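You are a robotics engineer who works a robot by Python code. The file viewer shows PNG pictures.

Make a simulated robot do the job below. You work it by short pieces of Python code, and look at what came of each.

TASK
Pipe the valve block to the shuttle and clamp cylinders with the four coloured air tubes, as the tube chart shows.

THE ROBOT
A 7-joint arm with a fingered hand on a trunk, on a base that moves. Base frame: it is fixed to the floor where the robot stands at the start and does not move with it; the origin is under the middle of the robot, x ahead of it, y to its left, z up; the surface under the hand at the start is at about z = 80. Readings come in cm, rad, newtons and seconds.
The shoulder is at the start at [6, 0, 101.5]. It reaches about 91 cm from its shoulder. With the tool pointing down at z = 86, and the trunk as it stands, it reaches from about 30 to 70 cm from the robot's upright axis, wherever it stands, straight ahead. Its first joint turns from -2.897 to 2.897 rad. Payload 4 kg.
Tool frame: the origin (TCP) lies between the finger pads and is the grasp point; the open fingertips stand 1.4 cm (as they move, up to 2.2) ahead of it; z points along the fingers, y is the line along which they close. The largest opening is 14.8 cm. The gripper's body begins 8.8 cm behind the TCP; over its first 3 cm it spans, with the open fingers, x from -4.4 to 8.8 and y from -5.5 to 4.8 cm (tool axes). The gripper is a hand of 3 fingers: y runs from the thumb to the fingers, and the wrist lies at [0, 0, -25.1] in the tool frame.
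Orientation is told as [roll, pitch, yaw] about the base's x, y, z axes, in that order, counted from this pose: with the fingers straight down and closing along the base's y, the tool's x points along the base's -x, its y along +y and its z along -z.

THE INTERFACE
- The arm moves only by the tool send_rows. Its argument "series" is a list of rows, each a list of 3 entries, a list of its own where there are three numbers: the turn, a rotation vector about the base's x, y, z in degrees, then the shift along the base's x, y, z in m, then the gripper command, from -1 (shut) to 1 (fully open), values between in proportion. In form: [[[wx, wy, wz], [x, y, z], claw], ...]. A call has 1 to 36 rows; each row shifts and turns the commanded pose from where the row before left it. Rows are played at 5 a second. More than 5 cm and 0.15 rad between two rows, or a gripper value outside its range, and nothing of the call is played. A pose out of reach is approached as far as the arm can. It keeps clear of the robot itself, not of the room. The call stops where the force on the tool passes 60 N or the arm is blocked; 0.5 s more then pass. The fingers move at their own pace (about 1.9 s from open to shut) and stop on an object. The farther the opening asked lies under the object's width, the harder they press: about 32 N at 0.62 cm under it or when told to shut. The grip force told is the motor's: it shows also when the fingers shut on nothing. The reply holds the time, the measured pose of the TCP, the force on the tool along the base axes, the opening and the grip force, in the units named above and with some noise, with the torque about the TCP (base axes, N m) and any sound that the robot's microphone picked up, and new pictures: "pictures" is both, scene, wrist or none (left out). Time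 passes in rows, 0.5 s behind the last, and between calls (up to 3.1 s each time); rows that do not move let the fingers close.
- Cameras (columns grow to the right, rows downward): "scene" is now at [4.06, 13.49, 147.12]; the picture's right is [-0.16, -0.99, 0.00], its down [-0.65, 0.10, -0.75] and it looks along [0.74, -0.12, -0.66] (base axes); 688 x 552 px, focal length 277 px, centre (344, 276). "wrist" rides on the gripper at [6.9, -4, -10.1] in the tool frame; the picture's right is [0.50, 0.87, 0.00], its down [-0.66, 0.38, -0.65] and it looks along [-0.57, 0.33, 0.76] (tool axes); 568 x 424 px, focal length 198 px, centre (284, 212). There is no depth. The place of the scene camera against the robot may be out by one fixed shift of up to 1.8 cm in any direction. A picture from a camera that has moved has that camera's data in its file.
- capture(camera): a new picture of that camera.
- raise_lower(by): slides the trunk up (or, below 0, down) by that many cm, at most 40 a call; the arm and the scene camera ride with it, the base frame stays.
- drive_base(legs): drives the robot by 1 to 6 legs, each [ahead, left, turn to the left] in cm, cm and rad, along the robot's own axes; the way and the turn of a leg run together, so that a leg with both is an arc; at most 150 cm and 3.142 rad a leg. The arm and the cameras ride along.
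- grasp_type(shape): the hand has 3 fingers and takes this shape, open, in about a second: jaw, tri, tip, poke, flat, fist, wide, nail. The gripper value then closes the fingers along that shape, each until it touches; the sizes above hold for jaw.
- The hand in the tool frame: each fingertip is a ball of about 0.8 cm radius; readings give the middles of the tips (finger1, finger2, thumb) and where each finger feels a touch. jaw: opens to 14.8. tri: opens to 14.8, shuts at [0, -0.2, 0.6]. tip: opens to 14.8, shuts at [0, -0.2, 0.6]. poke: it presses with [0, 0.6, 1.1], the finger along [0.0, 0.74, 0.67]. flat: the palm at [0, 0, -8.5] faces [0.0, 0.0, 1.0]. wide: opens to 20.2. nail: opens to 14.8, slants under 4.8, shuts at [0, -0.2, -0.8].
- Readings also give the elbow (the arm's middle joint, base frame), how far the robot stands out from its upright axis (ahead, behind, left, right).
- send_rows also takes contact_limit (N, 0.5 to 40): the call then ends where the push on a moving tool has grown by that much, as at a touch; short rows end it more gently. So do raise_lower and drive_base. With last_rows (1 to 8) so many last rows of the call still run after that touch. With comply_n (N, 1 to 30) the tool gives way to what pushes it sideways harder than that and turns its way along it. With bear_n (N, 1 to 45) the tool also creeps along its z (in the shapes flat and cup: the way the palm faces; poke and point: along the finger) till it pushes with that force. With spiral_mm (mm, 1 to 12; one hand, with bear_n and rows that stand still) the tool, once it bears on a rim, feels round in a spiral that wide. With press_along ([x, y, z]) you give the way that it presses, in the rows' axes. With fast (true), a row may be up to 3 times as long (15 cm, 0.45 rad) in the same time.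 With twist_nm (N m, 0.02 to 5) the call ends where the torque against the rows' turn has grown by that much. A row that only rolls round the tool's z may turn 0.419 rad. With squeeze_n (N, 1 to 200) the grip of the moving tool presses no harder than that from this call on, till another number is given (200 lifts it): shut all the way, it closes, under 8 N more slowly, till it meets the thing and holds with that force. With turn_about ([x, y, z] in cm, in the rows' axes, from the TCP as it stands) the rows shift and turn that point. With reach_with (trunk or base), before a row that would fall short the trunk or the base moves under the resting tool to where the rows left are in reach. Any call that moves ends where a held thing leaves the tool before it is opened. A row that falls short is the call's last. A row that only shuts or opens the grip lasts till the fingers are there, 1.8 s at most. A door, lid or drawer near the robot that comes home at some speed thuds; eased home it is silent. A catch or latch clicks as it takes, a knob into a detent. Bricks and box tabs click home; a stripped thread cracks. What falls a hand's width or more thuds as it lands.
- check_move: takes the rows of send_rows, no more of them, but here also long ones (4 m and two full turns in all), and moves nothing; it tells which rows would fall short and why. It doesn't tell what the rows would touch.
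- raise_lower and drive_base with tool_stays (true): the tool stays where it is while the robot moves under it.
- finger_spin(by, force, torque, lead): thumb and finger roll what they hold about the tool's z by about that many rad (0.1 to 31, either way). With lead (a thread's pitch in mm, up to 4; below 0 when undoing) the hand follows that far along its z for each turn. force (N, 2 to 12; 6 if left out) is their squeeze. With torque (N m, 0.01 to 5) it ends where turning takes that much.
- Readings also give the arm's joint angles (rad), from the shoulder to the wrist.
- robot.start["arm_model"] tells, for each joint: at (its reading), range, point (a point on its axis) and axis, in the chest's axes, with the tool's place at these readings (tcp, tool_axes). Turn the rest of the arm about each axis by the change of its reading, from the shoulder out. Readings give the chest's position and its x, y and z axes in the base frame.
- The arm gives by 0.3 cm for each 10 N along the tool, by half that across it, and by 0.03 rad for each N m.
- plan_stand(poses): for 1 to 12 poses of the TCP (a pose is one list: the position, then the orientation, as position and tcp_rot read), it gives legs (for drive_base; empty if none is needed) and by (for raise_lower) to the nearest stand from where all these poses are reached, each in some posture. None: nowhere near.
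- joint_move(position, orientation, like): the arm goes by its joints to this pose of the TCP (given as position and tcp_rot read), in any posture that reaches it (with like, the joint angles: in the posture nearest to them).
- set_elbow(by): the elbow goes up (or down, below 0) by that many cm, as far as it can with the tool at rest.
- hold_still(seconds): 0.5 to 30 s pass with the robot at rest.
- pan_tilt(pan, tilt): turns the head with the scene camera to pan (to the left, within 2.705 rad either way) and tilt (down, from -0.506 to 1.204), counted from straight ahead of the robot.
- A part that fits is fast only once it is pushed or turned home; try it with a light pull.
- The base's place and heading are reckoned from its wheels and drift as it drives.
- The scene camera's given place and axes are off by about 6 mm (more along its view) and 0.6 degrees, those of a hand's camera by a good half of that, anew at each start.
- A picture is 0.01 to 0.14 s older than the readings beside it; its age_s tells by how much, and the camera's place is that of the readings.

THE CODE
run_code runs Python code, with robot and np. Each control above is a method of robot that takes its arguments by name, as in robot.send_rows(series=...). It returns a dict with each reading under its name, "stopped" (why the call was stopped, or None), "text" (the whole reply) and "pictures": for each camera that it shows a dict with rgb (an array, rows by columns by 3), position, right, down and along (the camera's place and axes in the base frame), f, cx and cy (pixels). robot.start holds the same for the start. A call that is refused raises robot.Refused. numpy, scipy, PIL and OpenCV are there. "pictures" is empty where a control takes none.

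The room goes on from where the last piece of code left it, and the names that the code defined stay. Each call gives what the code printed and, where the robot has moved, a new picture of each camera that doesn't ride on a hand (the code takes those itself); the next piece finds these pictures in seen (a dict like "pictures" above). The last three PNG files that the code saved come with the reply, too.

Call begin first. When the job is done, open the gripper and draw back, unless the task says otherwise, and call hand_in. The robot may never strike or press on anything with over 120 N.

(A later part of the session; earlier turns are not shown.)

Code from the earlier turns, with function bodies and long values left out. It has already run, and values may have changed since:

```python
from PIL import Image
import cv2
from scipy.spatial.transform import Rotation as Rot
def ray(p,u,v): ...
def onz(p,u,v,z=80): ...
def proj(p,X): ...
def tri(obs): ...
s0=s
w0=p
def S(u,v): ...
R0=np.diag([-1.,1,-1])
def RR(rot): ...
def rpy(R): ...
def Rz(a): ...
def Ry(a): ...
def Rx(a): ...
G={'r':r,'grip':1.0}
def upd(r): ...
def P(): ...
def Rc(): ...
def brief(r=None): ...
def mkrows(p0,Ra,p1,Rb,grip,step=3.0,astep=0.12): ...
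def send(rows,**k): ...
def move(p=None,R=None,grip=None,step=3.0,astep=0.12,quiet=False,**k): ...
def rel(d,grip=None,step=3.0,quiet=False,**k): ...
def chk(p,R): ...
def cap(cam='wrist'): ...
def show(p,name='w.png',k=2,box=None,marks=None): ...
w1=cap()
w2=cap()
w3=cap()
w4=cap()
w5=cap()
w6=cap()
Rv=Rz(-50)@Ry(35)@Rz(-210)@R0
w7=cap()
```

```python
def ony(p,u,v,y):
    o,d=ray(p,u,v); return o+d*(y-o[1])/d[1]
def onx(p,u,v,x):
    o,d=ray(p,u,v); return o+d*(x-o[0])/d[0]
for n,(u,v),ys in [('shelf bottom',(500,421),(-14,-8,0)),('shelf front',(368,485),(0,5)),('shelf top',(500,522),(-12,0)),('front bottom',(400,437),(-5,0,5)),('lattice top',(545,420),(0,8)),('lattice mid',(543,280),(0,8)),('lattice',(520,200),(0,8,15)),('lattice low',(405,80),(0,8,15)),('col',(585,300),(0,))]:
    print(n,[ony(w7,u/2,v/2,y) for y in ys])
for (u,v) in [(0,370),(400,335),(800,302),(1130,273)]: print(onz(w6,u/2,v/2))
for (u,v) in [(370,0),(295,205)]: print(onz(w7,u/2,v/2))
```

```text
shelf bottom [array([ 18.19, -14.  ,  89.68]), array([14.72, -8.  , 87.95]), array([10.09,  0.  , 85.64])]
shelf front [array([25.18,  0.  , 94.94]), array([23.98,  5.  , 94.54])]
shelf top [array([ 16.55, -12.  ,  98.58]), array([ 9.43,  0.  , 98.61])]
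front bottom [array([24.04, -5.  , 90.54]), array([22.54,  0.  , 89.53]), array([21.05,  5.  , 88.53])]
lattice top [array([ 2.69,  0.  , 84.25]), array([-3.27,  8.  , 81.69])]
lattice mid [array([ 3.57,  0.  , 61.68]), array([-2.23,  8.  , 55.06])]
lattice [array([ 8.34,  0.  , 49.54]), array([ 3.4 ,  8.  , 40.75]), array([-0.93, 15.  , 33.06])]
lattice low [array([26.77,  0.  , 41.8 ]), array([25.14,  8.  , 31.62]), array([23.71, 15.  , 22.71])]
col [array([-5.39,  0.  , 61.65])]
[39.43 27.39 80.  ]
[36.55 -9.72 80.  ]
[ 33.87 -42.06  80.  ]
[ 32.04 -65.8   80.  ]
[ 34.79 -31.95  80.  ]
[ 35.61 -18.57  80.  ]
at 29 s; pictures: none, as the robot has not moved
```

```python
def T(*obs):
    X,e=tri([(p,(u+0.5)/2-0.5,(v+0.5)/2-0.5) for p,u,v in obs]); return X,np.round(np.array(e),1).tolist()
print('clampIN',T((w1,385,315),(w2,434,363),(w3,228,264)))
print('clampOUT',T((w1,456,351),(w2,523,407),(w3,364,332)))
print('v4',T((w1,576,415),(w2,665,480),(w3,568,436),(w4,514,270)))
print('v3',T((w1,603,429),(w2,696,496),(w3,611,457),(w4,532,319)))
print('v2',T((w1,628,443),(w2,724,510),(w3,648,476),(w4,547,363)))
print('v1',T((w1,653,457),(w2,751,524),(w3,684,493)))
print('chart back corner',T((w1,692,377),(w3,747,376),(w4,657,329),(w5,643,251)))
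print('rib foot',T((w4,680,402),(w5,648,350)))
print('rib foot2',T((w4,697,538),(w5,623,508)))
print('chart far corner',T((w4,693,568),(w5,615,544)))
print('valve top FR',T((w1,555,423),(w2,650,497),(w3,538,450),(w4,492,247),(w5,497,41)))
print('valve top BR',T((w1,527,457),(w2,604,536),(w3,491,501),(w4,402,273),(w5,367,43)))
print('valve top FL',T((w1,674,479),(w3,714,535),(w4,568,440),(w5,526,344)))
print('yelL',T((w4,457,419),(w5,396,309)))
print('redL',T((w1,660,539),(w3,684,589),(w4,477,510),(w5,396,435)))
print('blkL',T((w1,668,587),(w2,727,644),(w3,689,641),(w4,443,572),(w5,338,505)))
print('blueL',T((w1,533,506),(w3,514,551),(w4,342,381)))
print('blkR',T((w1,422,493),(w2,456,554),(w3,358,534),(w4,139,235)))
print('redR',T((w1,347,409),(w2,373,465)))
print('blueR',T((w1,120,354),(w2,85,404)))
print('shuttle base',onz(w5,492/2,375/2,80.4),onz(w5,536/2,375/2,80.4),onz(w4,547/2,450/2,80.4),onz(w4,585/2,444/2,80.4))
print('back edge',onz(w4,0,145/2),onz(w4,485/2,628/2),onz(w5,372/2,582/2))
sc=seen['scene']; show(sc,'s.png',k=5,box=(290,285,540,385))
```

```text
clampIN (array([ 70.27, -18.75,  84.18]), [[0.6, -0.4], [-0.6, 0.1], [-0.4, 0.6]])
clampOUT (array([ 70.63, -11.86,  84.24]), [[0.4, -0.3], [-0.4, 0.2], [-0.2, 0.1]])
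v4 (array([72.02,  2.6 , 83.92]), [[0.3, -0.1], [-0.9, 0.2], [0.4, 0.3], [0.5, -0.2]])
v3 (array([72.27,  6.43, 83.94]), [[0.4, 0.1], [-0.8, -0.0], [-0.0, 0.3], [0.6, -0.2]])
v2 (array([72.72, 10.41, 83.75]), [[0.7, -0.0], [-1.0, 0.2], [0.5, 0.5], [0.1, -0.8]])
v1 (array([72.71, 13.97, 84.11]), [[0.3, -0.8], [-0.6, 0.2], [0.3, 0.9]])
chart back corner (array([63.28, 13.01, 79.73]), [[-0.5, -0.4], [-1.3, 0.3], [0.4, 0.6], [0.7, 1.0]])
rib foot (array([62.58, 22.46, 79.07]), [[0.7, 0.2], [-0.7, -0.4]])
rib foot2 (array([64.68, 46.82, 79.88]), [[-0.6, -0.2], [0.5, 0.3]])
chart far corner (array([66.14, 54.88, 80.13]), [[0.5, 0.3], [-0.5, -0.4]])
valve top FR (array([71.92,  0.14, 86.82]), [[1.1, -0.2], [-1.7, -0.1], [-0.8, 1.0], [1.2, 0.2], [0.2, -0.2]])
valve top BR (array([78.  , -0.34, 87.  ]), [[0.2, 0.4], [-1.7, -0.8], [0.6, 1.1], [1.0, 1.0], [1.5, -0.9]])
valve top FL (array([73.12, 16.75, 86.64]), [[-0.4, 0.8], [0.4, -0.7], [0.3, -0.6], [-0.0, 0.3]])
yelL (array([85.26, 15.86, 80.03]), [[0.3, 0.0], [-0.4, -0.1]])
redL (array([90.76, 30.44, 80.15]), [[0.5, -0.2], [-0.5, 0.2], [0.2, 0.3], [-0.4, -0.4]])
blkL (array([103.  ,  42.16,  80.3 ]), [[0.5, -0.0], [-0.8, 0.2], [0.1, 0.3], [0.3, -0.4], [0.2, 0.0]])
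blueL (array([93.14,  7.58, 80.44]), [[0.4, -0.2], [-0.2, 0.2], [-0.4, -0.0]])
blkR (array([97.56, -8.21, 81.09]), [[0.3, -0.5], [-0.5, 0.0], [0.2, 0.8], [-0.0, -0.1]])
redR (array([ 87.01, -20.45,  80.84]), [[0.7, -0.3], [-0.9, 0.4]])
blueR (array([ 91.7 , -43.32,  80.62]), [[0.7, 0.2], [-1.0, -0.3]])
shuttle base [78.01 23.35 80.4 ] [73.63 23.73 80.4 ] [77.91 23.07 80.4 ] [73.61 23.63 80.4 ]
back edge [101.79 -15.32  80.  ] [107.22  64.06  80.  ] [107.35  63.51  80.  ]
at 29 s; pictures: s.png
```

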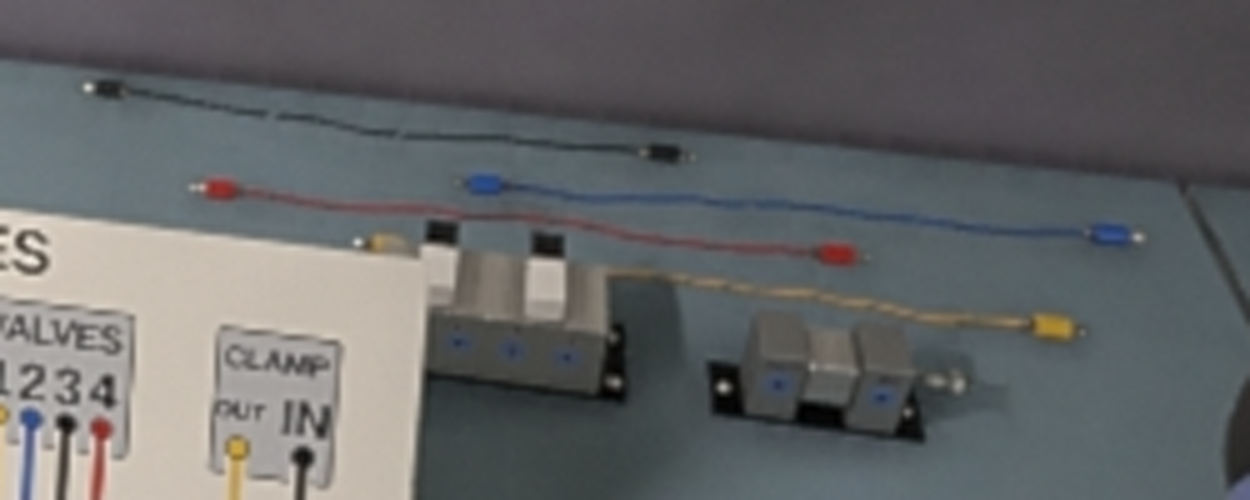

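```python
move([42,-25,102],Rz(-210)@R0)
move([48,-22,102],Rz(-100)@R0)
for sh in ['jaw','tri','tip','nail']:
    r=upd(robot.grasp_type(shape=sh))
    print(sh)
    for g in [0,-0.4,-0.6,-0.7,-0.8,-0.9,-1]:
        r=send([[[0,0,0],[0,0,0],g]]*2)
        print('  ',g,r['grip_width'],r['fingertips'],r['finger_force'])
        if g==-0.7: 
            G['im_'+sh]=cap()['rgb']
Image.fromarray(np.vstack([np.hstack([G['im_jaw'],G['im_tri']]),np.hstack([G['im_tip'],G['im_nail']])])).save('a.png')
# wall: band edge
for p,pts in [(w0,[(0,605),(135,628),(345,675)]),(w1,[(0,643),(135,662)]),(w4,[(0,695),(140,728)]),(w2,[(0,700),(135,715)])]:
    for u,v in pts:
        o,d=ray(p,u/2,v/2); n=np.array([1,-0.07,0])
        print(o,[ (o+d*(X-o@n)/(d@n))[2].round(1) for X in (103,108,115)])
print('legs',onz(s0,225,478,0),onz(s0,195,480,0),onz(s0,452,452,0))
```

```text
t 31.3 pos [41.98, -24.84, 102.09] rot [0.004, 0.004, 2.615] F [-1.1, -0.6, -0.4] T [-0.02, -0.02, -0.01] w 14.77 ff 0.1 stop None
    joints allow a turn about the tool's z of [2.443, -5.411]
t 35.1 pos [47.78, -22.06, 101.81] rot [-0.01, 0.002, -1.746] F [-1.0, -0.6, 0.4] T [-0.02, 0.03, 0.01] w 14.77 ff 0.0 stop None
    joints allow a turn about the tool's z of [4.189, -3.491]
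jaw
   0 7.33 [[3.88, 2.27, 0.62], [-3.87, 2.19, 0.56], [0.0, -4.51, 0.59]] 0.0
   -0.4 4.41 [[2.5, 1.49, 0.68], [-2.56, 1.41, 0.65], [0.01, -2.9, 0.6]] 0.1
   -0.6 2.88 [[1.95, 1.14, 0.59], [-1.93, 1.1, 0.57], [-0.06, -2.19, 0.58]] 0.0
   -0.7 2.3 [[1.44, 0.91, 0.53], [-1.51, 0.81, 0.51], [-0.02, -1.88, 0.47]] 0.1
   -0.8 1.51 [[1.26, 0.71, 0.51], [-1.18, 0.62, 0.59], [0.06, -1.53, 0.67]] 0.0
   -0.9 0.8 [[0.97, 0.6, 0.54], [-1.08, 0.5, 0.69], [-0.03, -1.14, 0.53]] 0.1
   -1 0.02 [[0.46, 0.38, 0.58], [-0.51, 0.39, 0.58], [-0.01, -0.45, 0.56]] 31.8
tri
   0 7.33 [[3.77, 2.21, 0.65], [-3.92, 2.18, 0.59], [0.04, -4.51, 0.54]] 0.0
   -0.4 4.48 [[2.55, 1.53, 0.55], [-2.63, 1.51, 0.6], [0.04, -3.03, 0.5]] 0.0
   -0.6 2.91 [[1.85, 1.11, 0.55], [-1.94, 1.07, 0.57], [0.01, -2.29, 0.58]] 0.0
   -0.7 1.99 [[1.09, 0.58, 0.3], [-1.03, 0.57, 0.45], [0.06, -1.48, 0.45]] 0.0
   -0.8 1.44 [[1.28, 0.67, 0.62], [-1.26, 0.76, 0.6], [-0.05, -1.49, 0.62]] 0.0
   -0.9 0.83 [[0.98, 0.46, 0.59], [-1.0, 0.48, 0.55], [0.0, -1.18, 0.55]] 0.1
   -1 0.0 [[0.46, 0.31, 0.64], [-0.47, 0.26, 0.52], [0.09, -0.51, 0.52]] 32.1
tip
   0 7.29 [[3.77, 2.32, 0.57], [-3.82, 2.22, 0.64], [0.01, -4.48, 0.6]] 0.1
   -0.4 4.21 [[2.48, 1.48, 0.58], [-2.47, 1.46, 0.53], [0.01, -2.91, 0.64]] 0.0
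   -0.6 3.01 [[1.88, 1.1, 0.58], [-1.91, 1.09, 0.57], [-0.06, -2.28, 0.63]] 0.1
   -0.7 2.16 [[1.56, 0.91, 0.62], [-1.67, 0.87, 0.62], [0.0, -1.95, 0.58]] 0.0
   -0.8 1.35 [[1.13, 0.46, 0.5], [-1.13, 0.6, 0.52], [0.04, -1.44, 0.46]] 0.1
   -0.9 0.82 [[0.61, 0.28, 0.45], [-0.76, 0.37, 0.49], [0.03, -0.88, 0.32]] 0.1
   -1 0.0 [[0.46, 0.27, 0.65], [-0.55, 0.33, 0.53], [0.02, -0.46, 0.42]] 32.0
nail
   0 7.27 [[3.83, 2.27, 0.65], [-3.87, 2.24, 0.55], [0.04, -4.49, 0.62]] 0.1
   -0.4 4.69 [[2.6, 1.5, -0.75], [-2.59, 1.49, -0.83], [0.04, -2.98, -0.72]] 0.0
   -0.6 2.8 [[1.91, 1.08, -0.87], [-1.95, 1.04, -0.74], [0.0, -2.33, -0.8]] 0.0
   -0.7 2.02 [[1.55, 0.92, -0.74], [-1.58, 0.91, -0.9], [0.01, -1.9, -0.79]] 0.2
   -0.8 1.5 [[1.28, 0.82, -0.83], [-1.35, 0.77, -0.82], [0.02, -1.51, -0.92]] 0.1
   -0.9 0.73 [[0.99, 0.55, -0.79], [-1.04, 0.54, -0.78], [-0.05, -1.23, -0.83]] 0.1
   -1 0.0 [[0.43, 0.42, -0.91], [-0.55, 0.37, -0.86], [0.0, -0.53, -0.85]] 32.3
[ 30.83  -6.99 125.44] [np.float64(105.4), np.float64(104.0), np.float64(102.0)]
[ 30.83  -6.99 125.44] [np.float64(105.1), np.float64(103.7), np.float64(101.7)]
[ 30.83  -6.99 125.44] [np.float64(105.9), np.float64(104.6), np.float64(102.7)]
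[ 48.12 -12.25 118.34] [np.float64(105.6), np.float64(104.4), np.float64(102.8)]
[ 48.12 -12.25 118.34] [np.float64(105.4), np.float64(104.2), np.float64(102.5)]
[ 65.1   -5.41 112.04] [np.float64(105.3), np.float64(104.4), np.float64(103.1)]
[ 65.1   -5.41 112.04] [np.float64(105.2), np.float64(104.2), np.float64(102.9)]
[ 53.25 -17.99 107.2 ] [np.float64(99.0), np.float64(98.2), np.float64(97.0)]
[ 53.25 -17.99 107.2 ] [np.float64(98.9), np.float64(98.1), np.float64(96.9)]
legs [44.11 60.05  0.  ] [45.44 72.9   0.  ] [ 37.74 -42.98   0.  ]
at 77 s; pictures: scene, a.png
```

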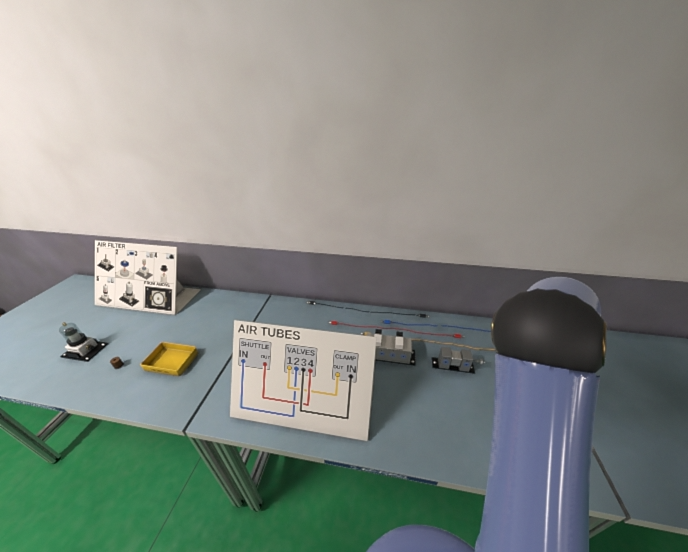

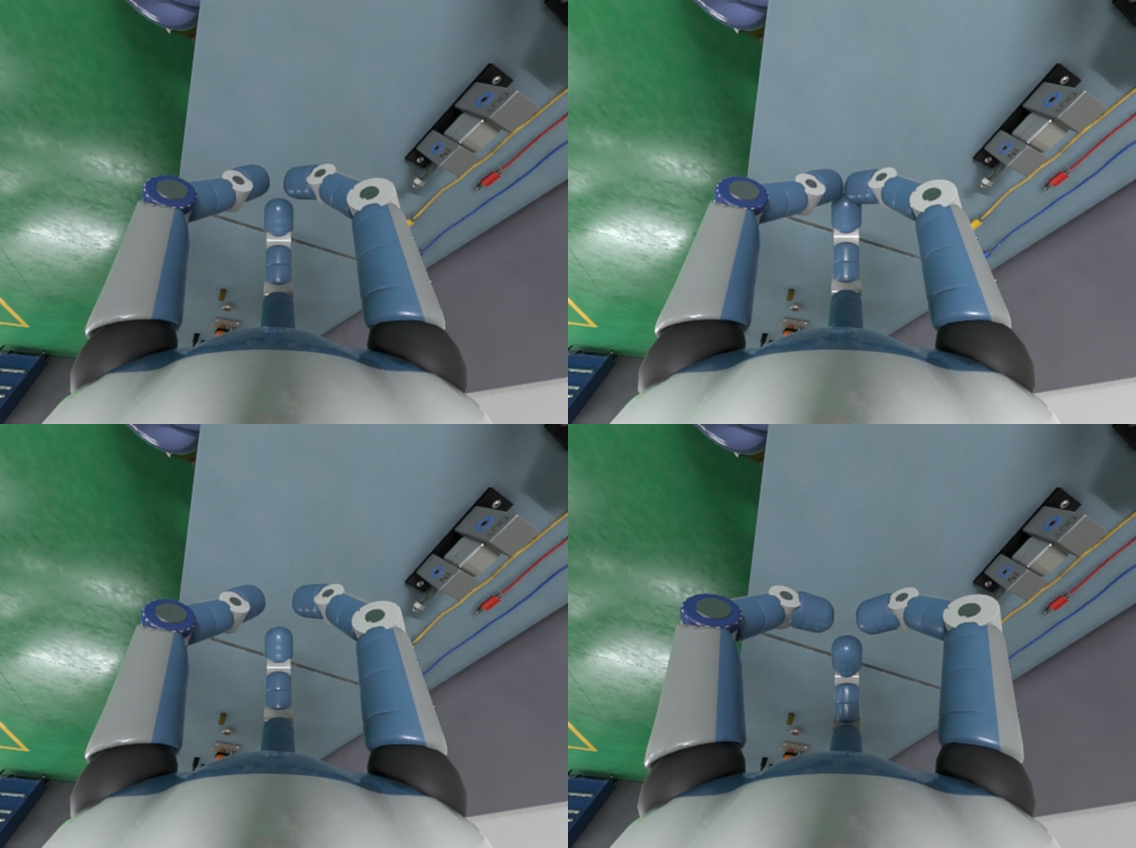

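```python
r=upd(robot.grasp_type(shape='jaw')); G['grip']=1.0
move([45,-12,108],Rz(-30)@R0)
r=upd(robot.drive_base(legs=[[19,-11,0]],contact_limit=10)); print(r['text'])
r=upd(robot.pan_tilt(pan=0.0,tilt=0.95))
w8=cap(); show(w8,'w8.png')
```

```text
t 80.5 pos [45.16, -11.99, 107.97] rot [-0.002, 0.002, -0.518] F [-1.1, 0.3, 0.2] T [0.03, -0.02, -0.01] w 14.76 ff 0.1 stop None
    joints allow a turn about the tool's z of [5.236, -1.571]
clock: 85.5
position: [64.23, -22.95, 108.08]
tcp_rot: [0.001, 0.002, -0.527]
force: [-0.3, -0.9, -1.1]
wrist_torque: [-0.02, -0.01, 0.0]
grip_width: 14.76
finger_force: 0.1
shape: jaw
fingertips: [[7.08, 4.05, 0.55], [-7.13, 4.07, 0.61], [-0.04, -8.25, 0.63]]
joint angles: [-0.08, 0.265, -0.438, 1.89, 0.131, 1.016, -1.463]
elbow: [37.48, -11.67, 146.87]
trunk travel left (down, up): [-59.0, 0.0]
robot x, y, heading: [19.18, -11.24, -0.007]
stands out: [54.2, 34.5, 33.4, 32.3]
chest position: [19.18, -10.81, 115.39]
chest axes: [[1.0, -0.0051, 0.0003], [0.0051, 1.0, -0.0001], [-0.0003, 0.0001, 1.0]]
head pan, tilt: [0.098, 0.602]
at 87 s; pictures: scene, w8.png
```

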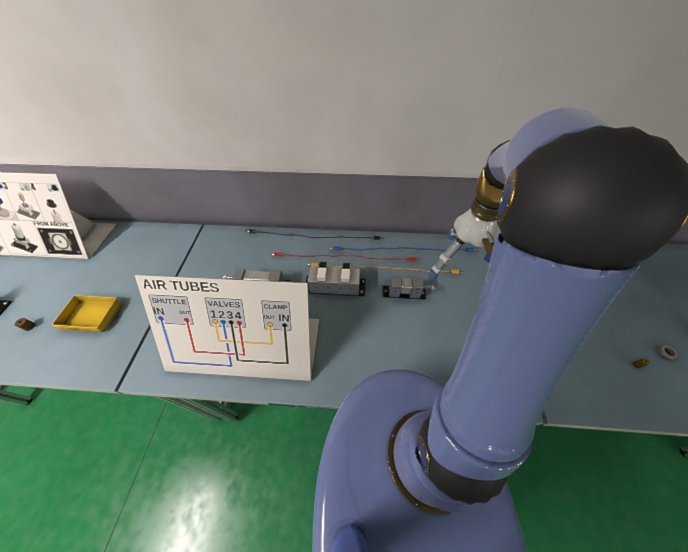

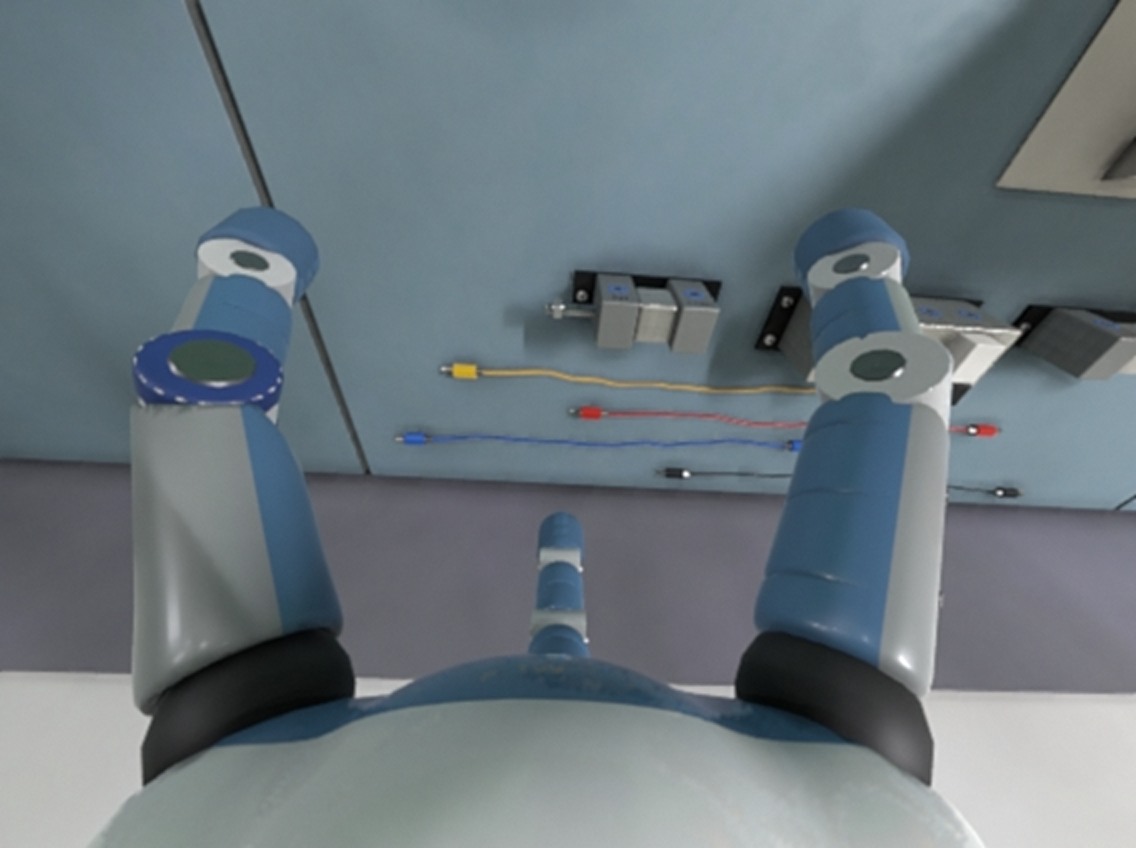

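```python
print(onz(w8,465/2,371/2,80.7),onz(w8,619/2,290/2,84.2),onz(w8,694/2,295/2,84.2))
def capn(n=3):
    ps=[cap() for _ in range(n)]
    p=dict(ps[0]); p['rgb']=np.mean([q['rgb'].astype(float) for q in ps],0).round().astype(np.uint8)
    for k in ('position','right','down','along'): p[k]=np.mean([q[k] for q in ps],0)
    return p
move([80,-38,92],Rz(-34)@R0)
wa=capn(); show(wa,'wa.png')
move([82,-38,84],Rz(-34)@R0,grip=0.8)
wb=capn(); show(wb,'wb.png')
u,v=proj(wb,[81,-35.5,80.7]); u=int(u);v=int(v); print(u,v)
show(wb,'wc.png',k=8,box=(u-70,v-40,u+70,v+40))
```

```text
[ 80.68 -34.69  80.7 ] [ 70.05 -18.66  84.2 ] [ 70.52 -12.    84.2 ]
t 89.2 pos [80.04, -37.97, 91.94] rot [-0.001, 0.0, -0.594] F [0.4, -1.4, 0.2] T [0.02, -0.01, -0.01] w 14.76 ff 0.1 stop None
    joints allow a turn about the tool's z of [4.887, -1.745]
t 90.3 pos [81.87, -38.11, 83.94] rot [-0.001, 0.0, -0.594] F [0.8, -0.6, 0.3] T [0.02, 0.01, 0.02] w 12.63 ff 0.1 stop None
    joints allow a turn about the tool's z of [4.712, -1.571]
318 163
at 90 s; pictures: scene, wa.png, wb.png, wc.png
```

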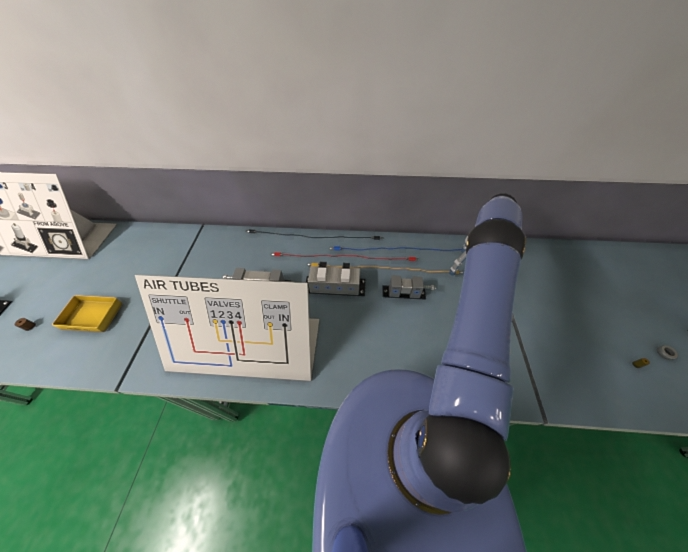

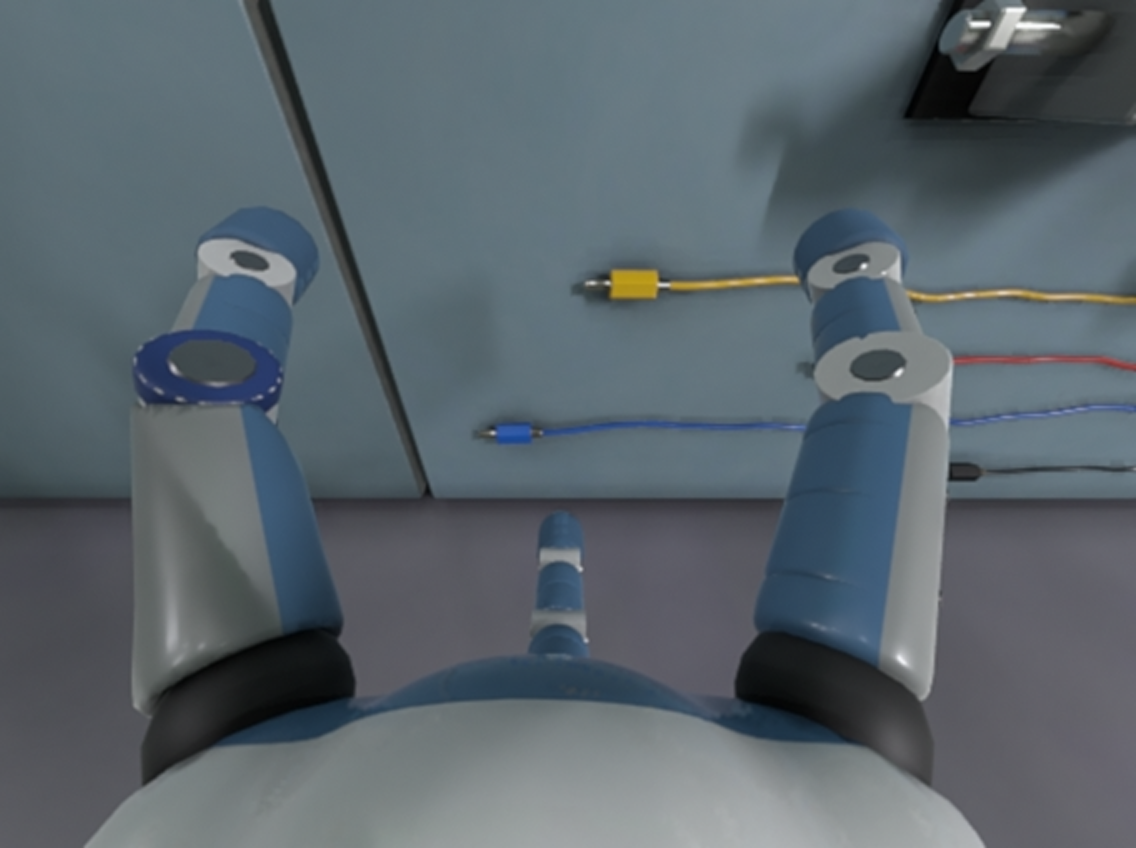

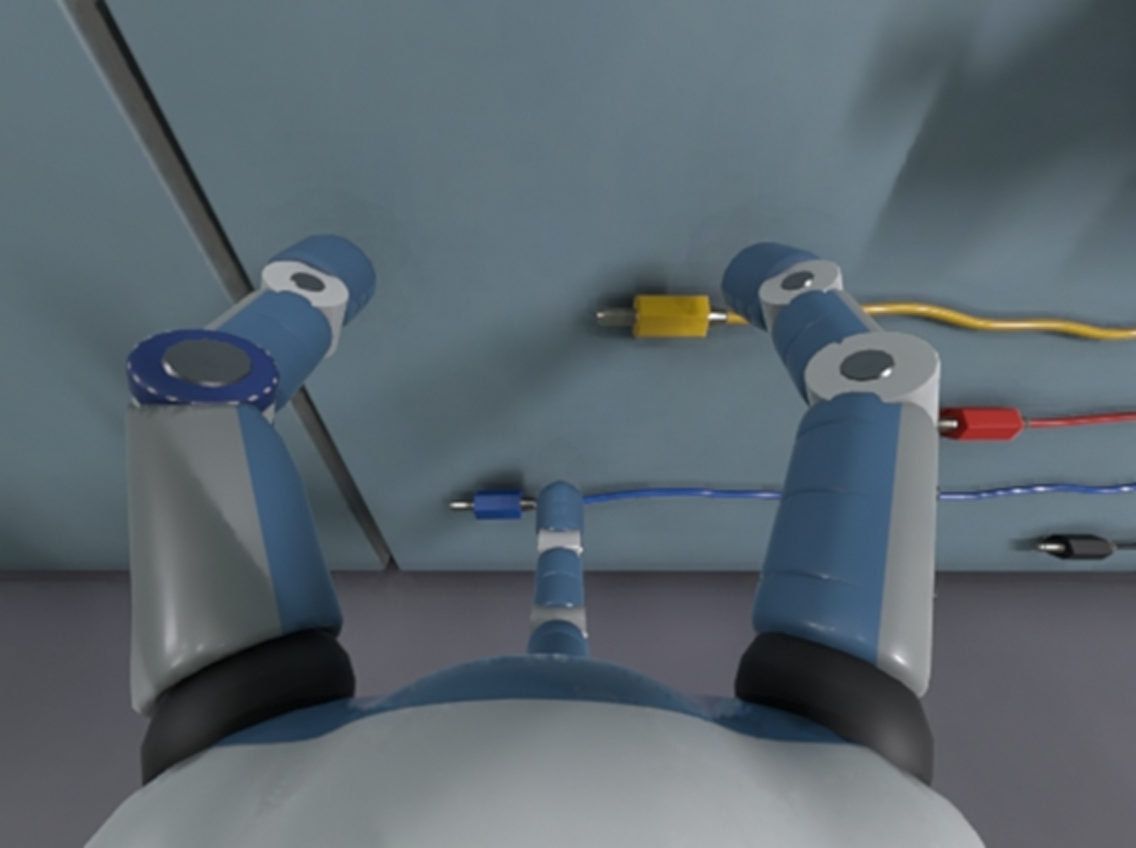

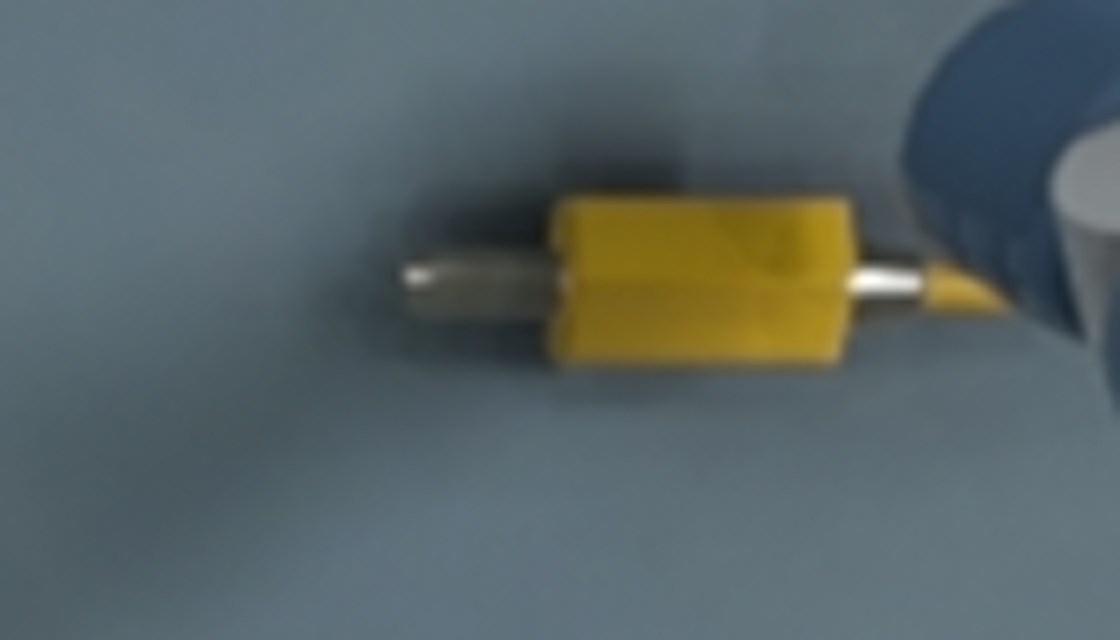

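```python
def C(u,v,box0=(248,123),k=8): return (box0[0]+(u+.5)/k-.5,box0[1]+(v+.5)/k-.5)
X,e=tri([(wa,633.5/2-.25,284/2-.25),(wb,*C(702,281)),(w8,465/2-.25,371/2-.25)]);print(X,e)
for n,(u,v) in dict(tip=(402,283),sf=(556,283),sr=(850,281),fr=(926,284),top=(700,197),bot=(700,366),stT=(480,252),stB=(480,320),tbT=(950,263),tbB=(950,308)).items():
    print(n,onz(wb,*C(u,v),X[2]))
print('depth',(X-wb['position'])@wb['along'])
move([78,-36,94],grip=1.0)
move([62,-18,94],Rz(-34)@R0)
move([62,-16,88],Rz(-34)@Ry(0)@R0,grip=0.6)
wc=capn(); show(wc,'wa.png')
move([60,-16,87],Ry(-30)@Rz(-34)@R0,grip=1)
wd=capn(); show(wd,'wb.png')
```

```text
[ 80.31 -34.49  81.38] [array([-0.02, -1.14]), array([-0.7 ,  0.08]), array([0.25, 0.51])]
tip [ 80.15 -37.    81.38]
sf [ 80.24 -35.69  81.38]
sr [ 80.4  -33.19  81.38]
fr [ 80.47 -32.54  81.38]
top [ 79.56 -34.54  81.38]
bot [ 81.12 -34.38  81.38]
stT [ 79.91 -36.34  81.38]
stB [ 80.54 -36.33  81.38]
tbT [ 80.29 -32.37  81.38]
tbB [ 80.71 -32.29  81.38]
depth 13.48211453285557
t 91.7 pos [78.11, -35.83, 93.91] rot [0.002, -0.005, -0.593] F [0.7, 0.3, 0.1] T [0.0, 0.01, 0.0] w 14.79 ff 0.1 stop None
    joints allow a turn about the tool's z of [4.887, -1.92]
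t 93.9 pos [62.0, -18.32, 94.11] rot [0.0, 0.001, -0.595] F [0.3, -0.2, 0.1] T [0.01, 0.01, 0.0] w 14.79 ff 0.0 stop None
    joints allow a turn about the tool's z of [5.236, -2.793]
t 95.0 pos [61.98, -15.76, 87.93] rot [-0.001, 0.006, -0.594] F [1.2, -0.2, -0.6] T [-0.01, 0.0, -0.01] w 11.23 ff 0.0 stop None
    joints allow a turn about the tool's z of [5.236, -2.967]
t 97.0 pos [60.45, -15.85, 87.32] rot [0.244, -0.351, -0.633] F [-0.4, -0.5, -0.1] T [0.0, 0.01, 0.01] w 14.77 ff 0.0 stop None
    out of reach, approached as far as the arm can row 5 (row 5: joint 4 at its end (1 is at the shoulder); short by 0.5 cm and 0.105 rad)
    joints allow a turn about the tool's z of [6.109, -3.84]
at 97 s; pictures: scene, wa.png, wb.png
```

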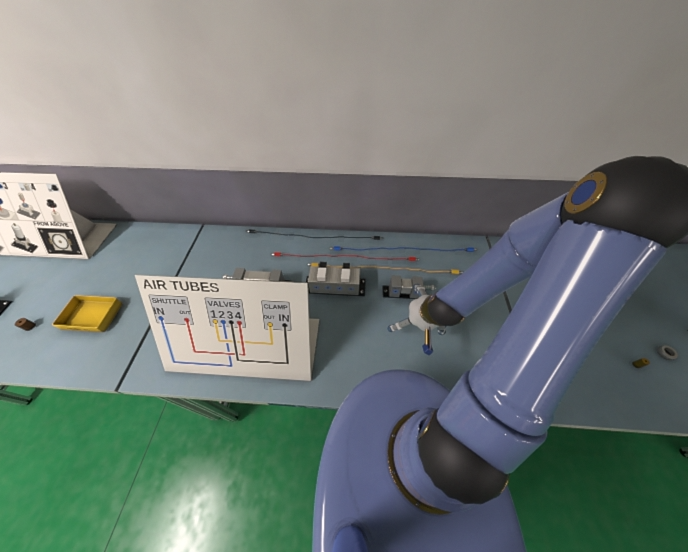

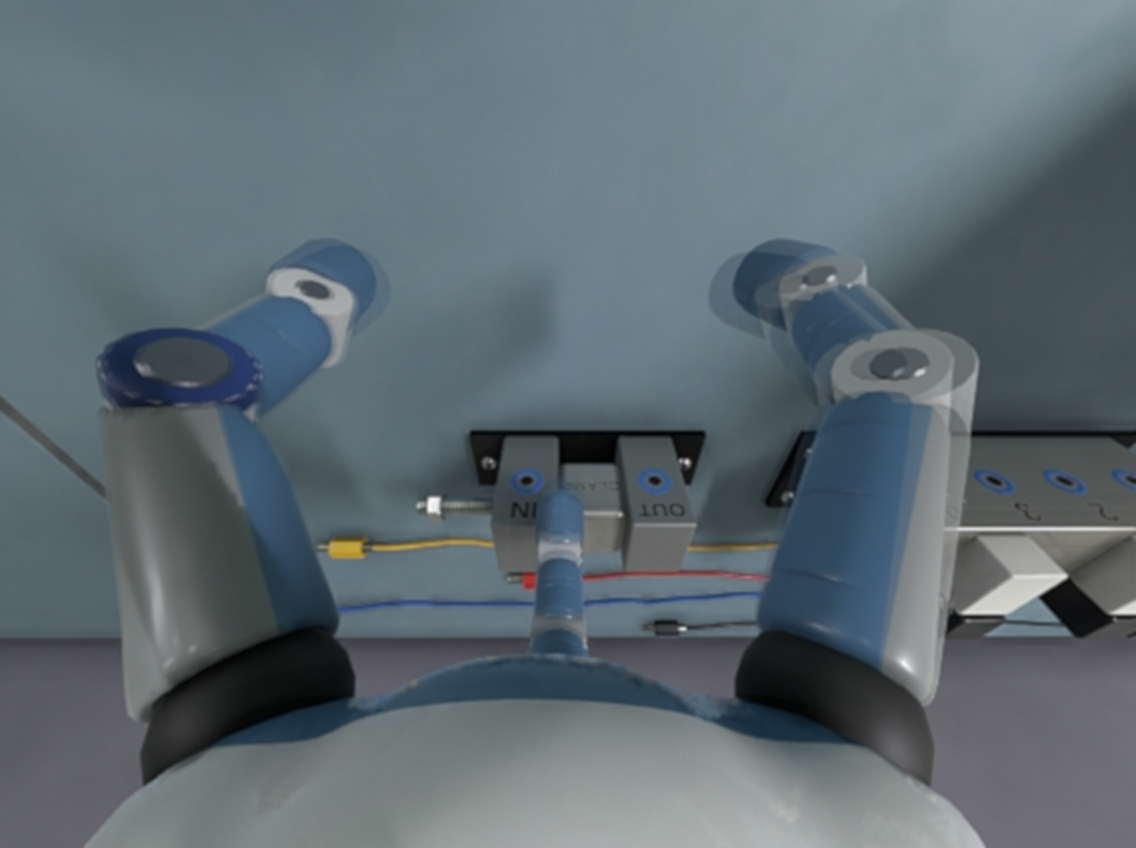

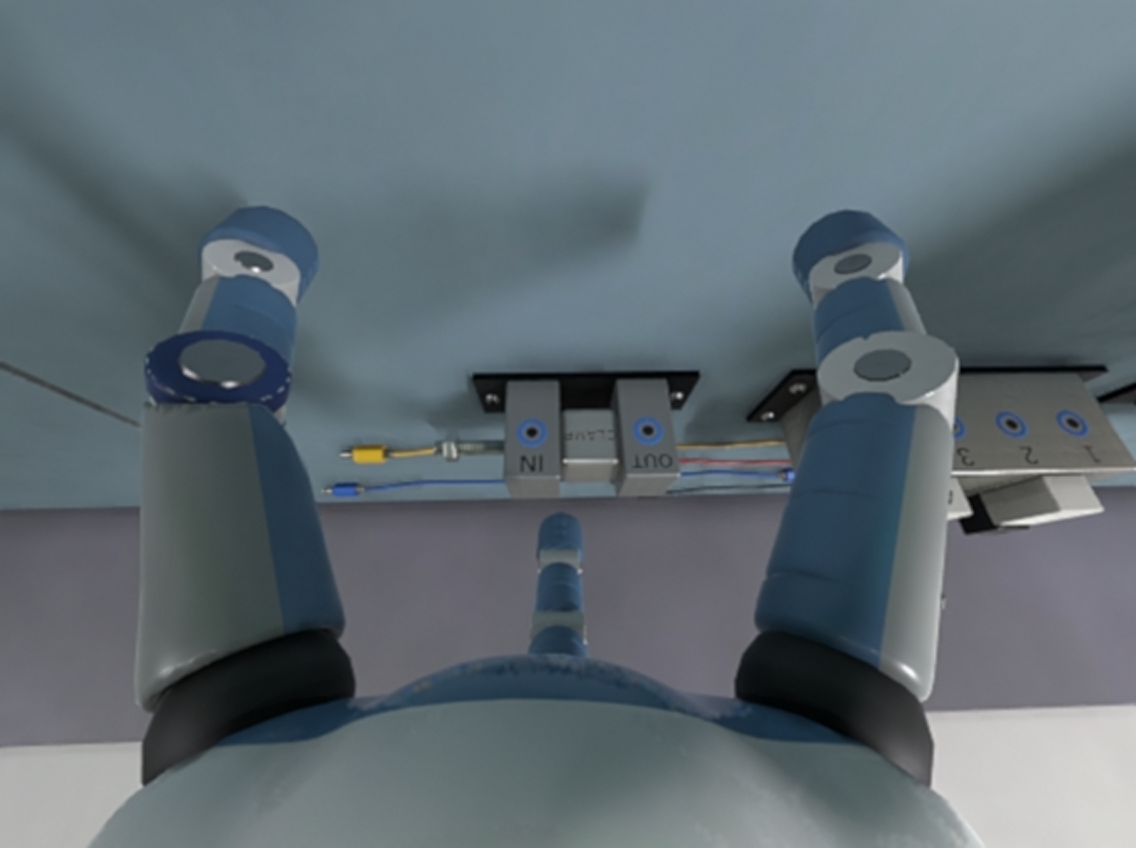

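```python
print('IN',T((wc,527,481),(wd,531,432),(w8,619,290)))
print('OUT',T((wc,654,481),(wd,648,430),(w8,694,295)))
print('cap TL',T((wc,696,523),(wd,681,474),(w8,719,308)))
print('cap TR',T((wc,627,523),(wd,622,475)))
print('cap base',T((wc,669,436),(wd,666,378)))
cal=[]
def snap():
    p=cap(); p['tcp']=P(); p['R']=Rc(); return p
def still(n=2): return send([[[0,0,0],[0,0,0],G['grip']]]*n)
move([62,-16,94],Rz(-34)@R0,quiet=True)
for pos,R in [([63,-14,92],Rz(-34)),([66,-8,94],Rz(-34)),([64,-2,91],Rz(-34)),([63,2,92],Rz(-60)),([64,0,95],Rz(-94)),([64,-8,92],Rz(-94)),([63,-10,93],Rz(-60)),([62,-14,92],Rz(0)),([62,-18,92],Rz(26)),([63,-6,92],Rz(20)),([63,-3,92],Rz(-10)),([65,-3,93],Ry(-20)@Rz(-34)),([62,-8,93],Rx(20)@Rz(-34)),([62,-8,93],Rx(-20)@Rz(-34))]:
    move(pos,R@R0,quiet=True); still(1); cal.append(snap())
brief()
th=[cv2.resize(c['rgb'],None,fx=0.62,fy=0.62,interpolation=cv2.INTER_AREA) for c in cal]+[np.zeros_like(cv2.resize(cal[0]['rgb'],None,fx=0.62,fy=0.62))]*2
Image.fromarray(np.vstack([np.hstack(th[i*4:i*4+4]) for i in range(4)])).save('a.png')
```

```text
IN (array([ 70.11, -18.71,  83.89]), [[-0.6, -0.0], [0.9, 0.1], [-0.3, -0.1]])
OUT (array([ 70.61, -11.89,  83.89]), [[-0.6, -0.0], [0.1, -0.0], [0.3, 0.1]])
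cap TL (array([ 70.57, -10.39,  86.69]), [[-1.2, -0.1], [-0.2, -0.1], [0.9, 0.0]])
cap TR (array([ 70.37, -13.64,  86.68]), [[-0.4, 0.0], [0.4, 0.0]])
cap base (array([ 70.66, -10.36,  80.35]), [[-0.1, 0.0], [0.1, 0.0]])
t 120.6 pos [62.19, -8.09, 93.02] rot [-0.298, -0.19, -0.569] F [-0.8, 0.1, -0.8] T [-0.02, 0.0, 0.01] w 14.77 ff 0.1 stop None
    mean force [-0.24, -0.07, 0.07]
    joints allow a turn about the tool's z of [4.712, -3.142]
at 121 s; pictures: scene, a.png
```

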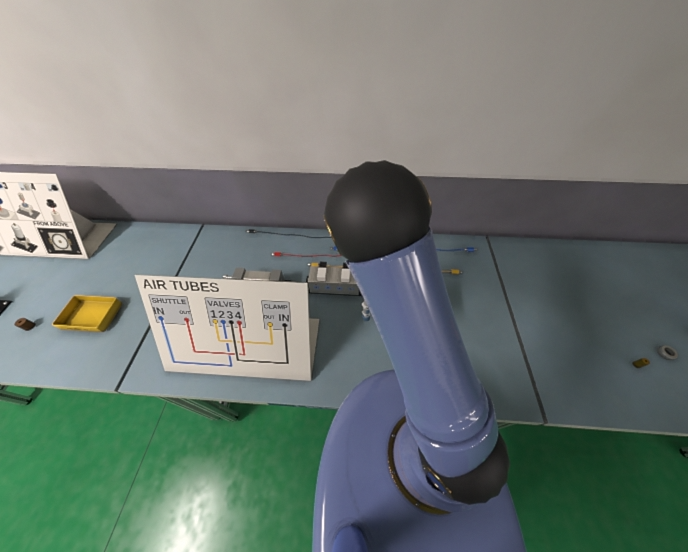

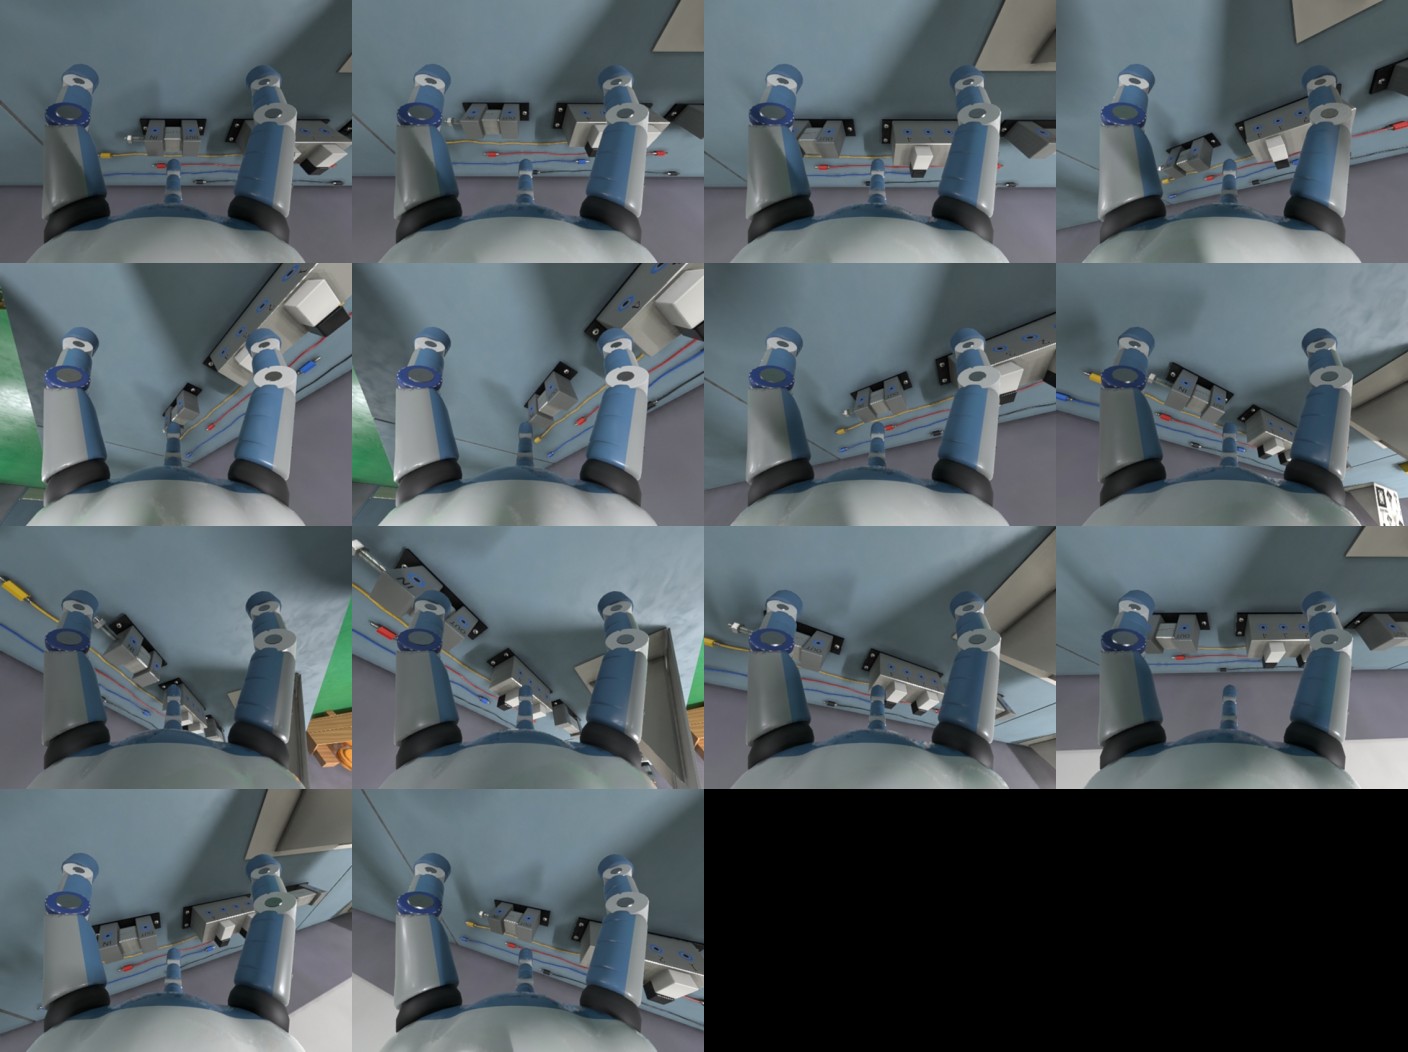

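```python
from scipy.optimize import least_squares
from scipy import ndimage as ndi
yawT=-4.0
ex=Rz(yawT)@[1,0,0]; ey=Rz(yawT)@[0,1,0]; ez=np.array([0,0,1.])
ports=dict(cIN=[70.11,-18.71,83.9],cOUT=[70.61,-11.89,83.9],v4=[71.9,2.6,83.9],v3=[72.17,6.4,83.9],v2=[72.44,10.2,83.9],v1=[72.7,14.0,83.9])
def projN(p,X):
    d=X-np.array(p['position']); z=d@np.array(p['along'])
    return p['cx']+p['f']*(d@np.array(p['right']))/z, p['cy']+p['f']*(d@np.array(p['down']))/z
def rect(p,c,a,b,half=1.6,res=0.04,halfb=None):
    g=np.arange(-half,half+1e-6,res); h=g if halfb is None else np.arange(-halfb,halfb+1e-6,res)
    X=np.array(c)+g[None,:,None]*a+h[:,None,None]*b
    u,v=projN(p,X)
    return cv2.remap(p['rgb'],u.astype(np.float32),v.astype(np.float32),cv2.INTER_CUBIC),g
def ring(p,c):
    im,g=rect(p,c,-ey,-ez); f=im.astype(np.float32)
    bl=(f[...,2]-0.5*(f[...,0]+f[...,1]))/(f.sum(2)/3+20)
    t=np.arange(-1.05,1.051,0.04); rr=np.hypot(*np.meshgrid(t,t))
    tp=np.exp(-((rr-0.68)/0.2)**2).astype(np.float32)
    m=cv2.matchTemplate(bl,tp,cv2.TM_CCOEFF_NORMED)
    j,i=np.unravel_index(m.argmax(),m.shape); off=(len(t)-1)/2
    X=np.array(c)-ey*(g[0]+0.04*(i+off))-ez*(g[0]+0.04*(j+off))
    cv2.circle(im,(int(i+off),int(j+off)),17,(255,0,0),1)
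    return proj(p,X),float(m.max()),im
obs=[];tiles=[]
for ci,c in enumerate(cal):
    row=[]
    for n,X in ports.items():
        uv,sc_,im=ring(c,X)
        ok=sc_>0.7 and 10<uv[0]<558 and 10<uv[1]<414
        if ok: obs.append((ci,n,uv))
        else: im=im//3
        cv2.putText(im,'%.2f'%sc_,(0,10),0,0.35,(255,255,0)); row.append(im)
    tiles.append(np.vstack(row))
Image.fromarray(np.hstack(tiles)).save('a.png'); print(len(obs))
names=list(ports)
def fix(p,q):
    B=np.array([p['right'],p['down'],p['along']]).T
    B2=B@Rot.from_rotvec(q[3:6]).as_matrix()
    o=dict(p); o['position']=np.array(p['position'])+B@q[:3]; o['right'],o['down'],o['along']=B2.T; return o
def res(x):
    e=[]
    for ci,n,uv in obs:
        i=names.index(n); e+=list(proj(fix(cal[ci],x[:6]),x[6+3*i:9+3*i])-uv)
    return np.r_[e,x[:3]/0.35*0.4,x[3:6]/0.006*0.4]
x0=np.r_[np.zeros(6),np.ravel(list(ports.values()))]
print('rms0',np.sqrt(np.mean(res(x0)**2)))
sol=least_squares(res,x0,loss='soft_l1',f_scale=0.6); print('rms',np.sqrt(np.mean(sol.fun**2)))
print(sol.x[:3],np.degrees(sol.x[3:6])); print(sol.x[6:].reshape(-1,3))
print(np.sqrt(np.diag(np.linalg.inv(sol.jac.T@sol.jac)))[:9]*0.4)
```

```text
50
rms0 2.242274596787816
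rms 0.4505501151016858
[0.26 0.36 0.37] [0.28 0.21 0.09]
[[ 70.34 -18.37  83.93]
 [ 70.86 -11.55  83.98]
 [ 72.04   2.83  83.92]
 [ 72.33   6.67  83.91]
 [ 72.6   10.46  83.95]
 [ 72.79  14.11  84.11]]
[0.06 0.07 0.04 0.   0.   0.   0.06 0.04 0.09]
at 121 s; pictures: a.png
```

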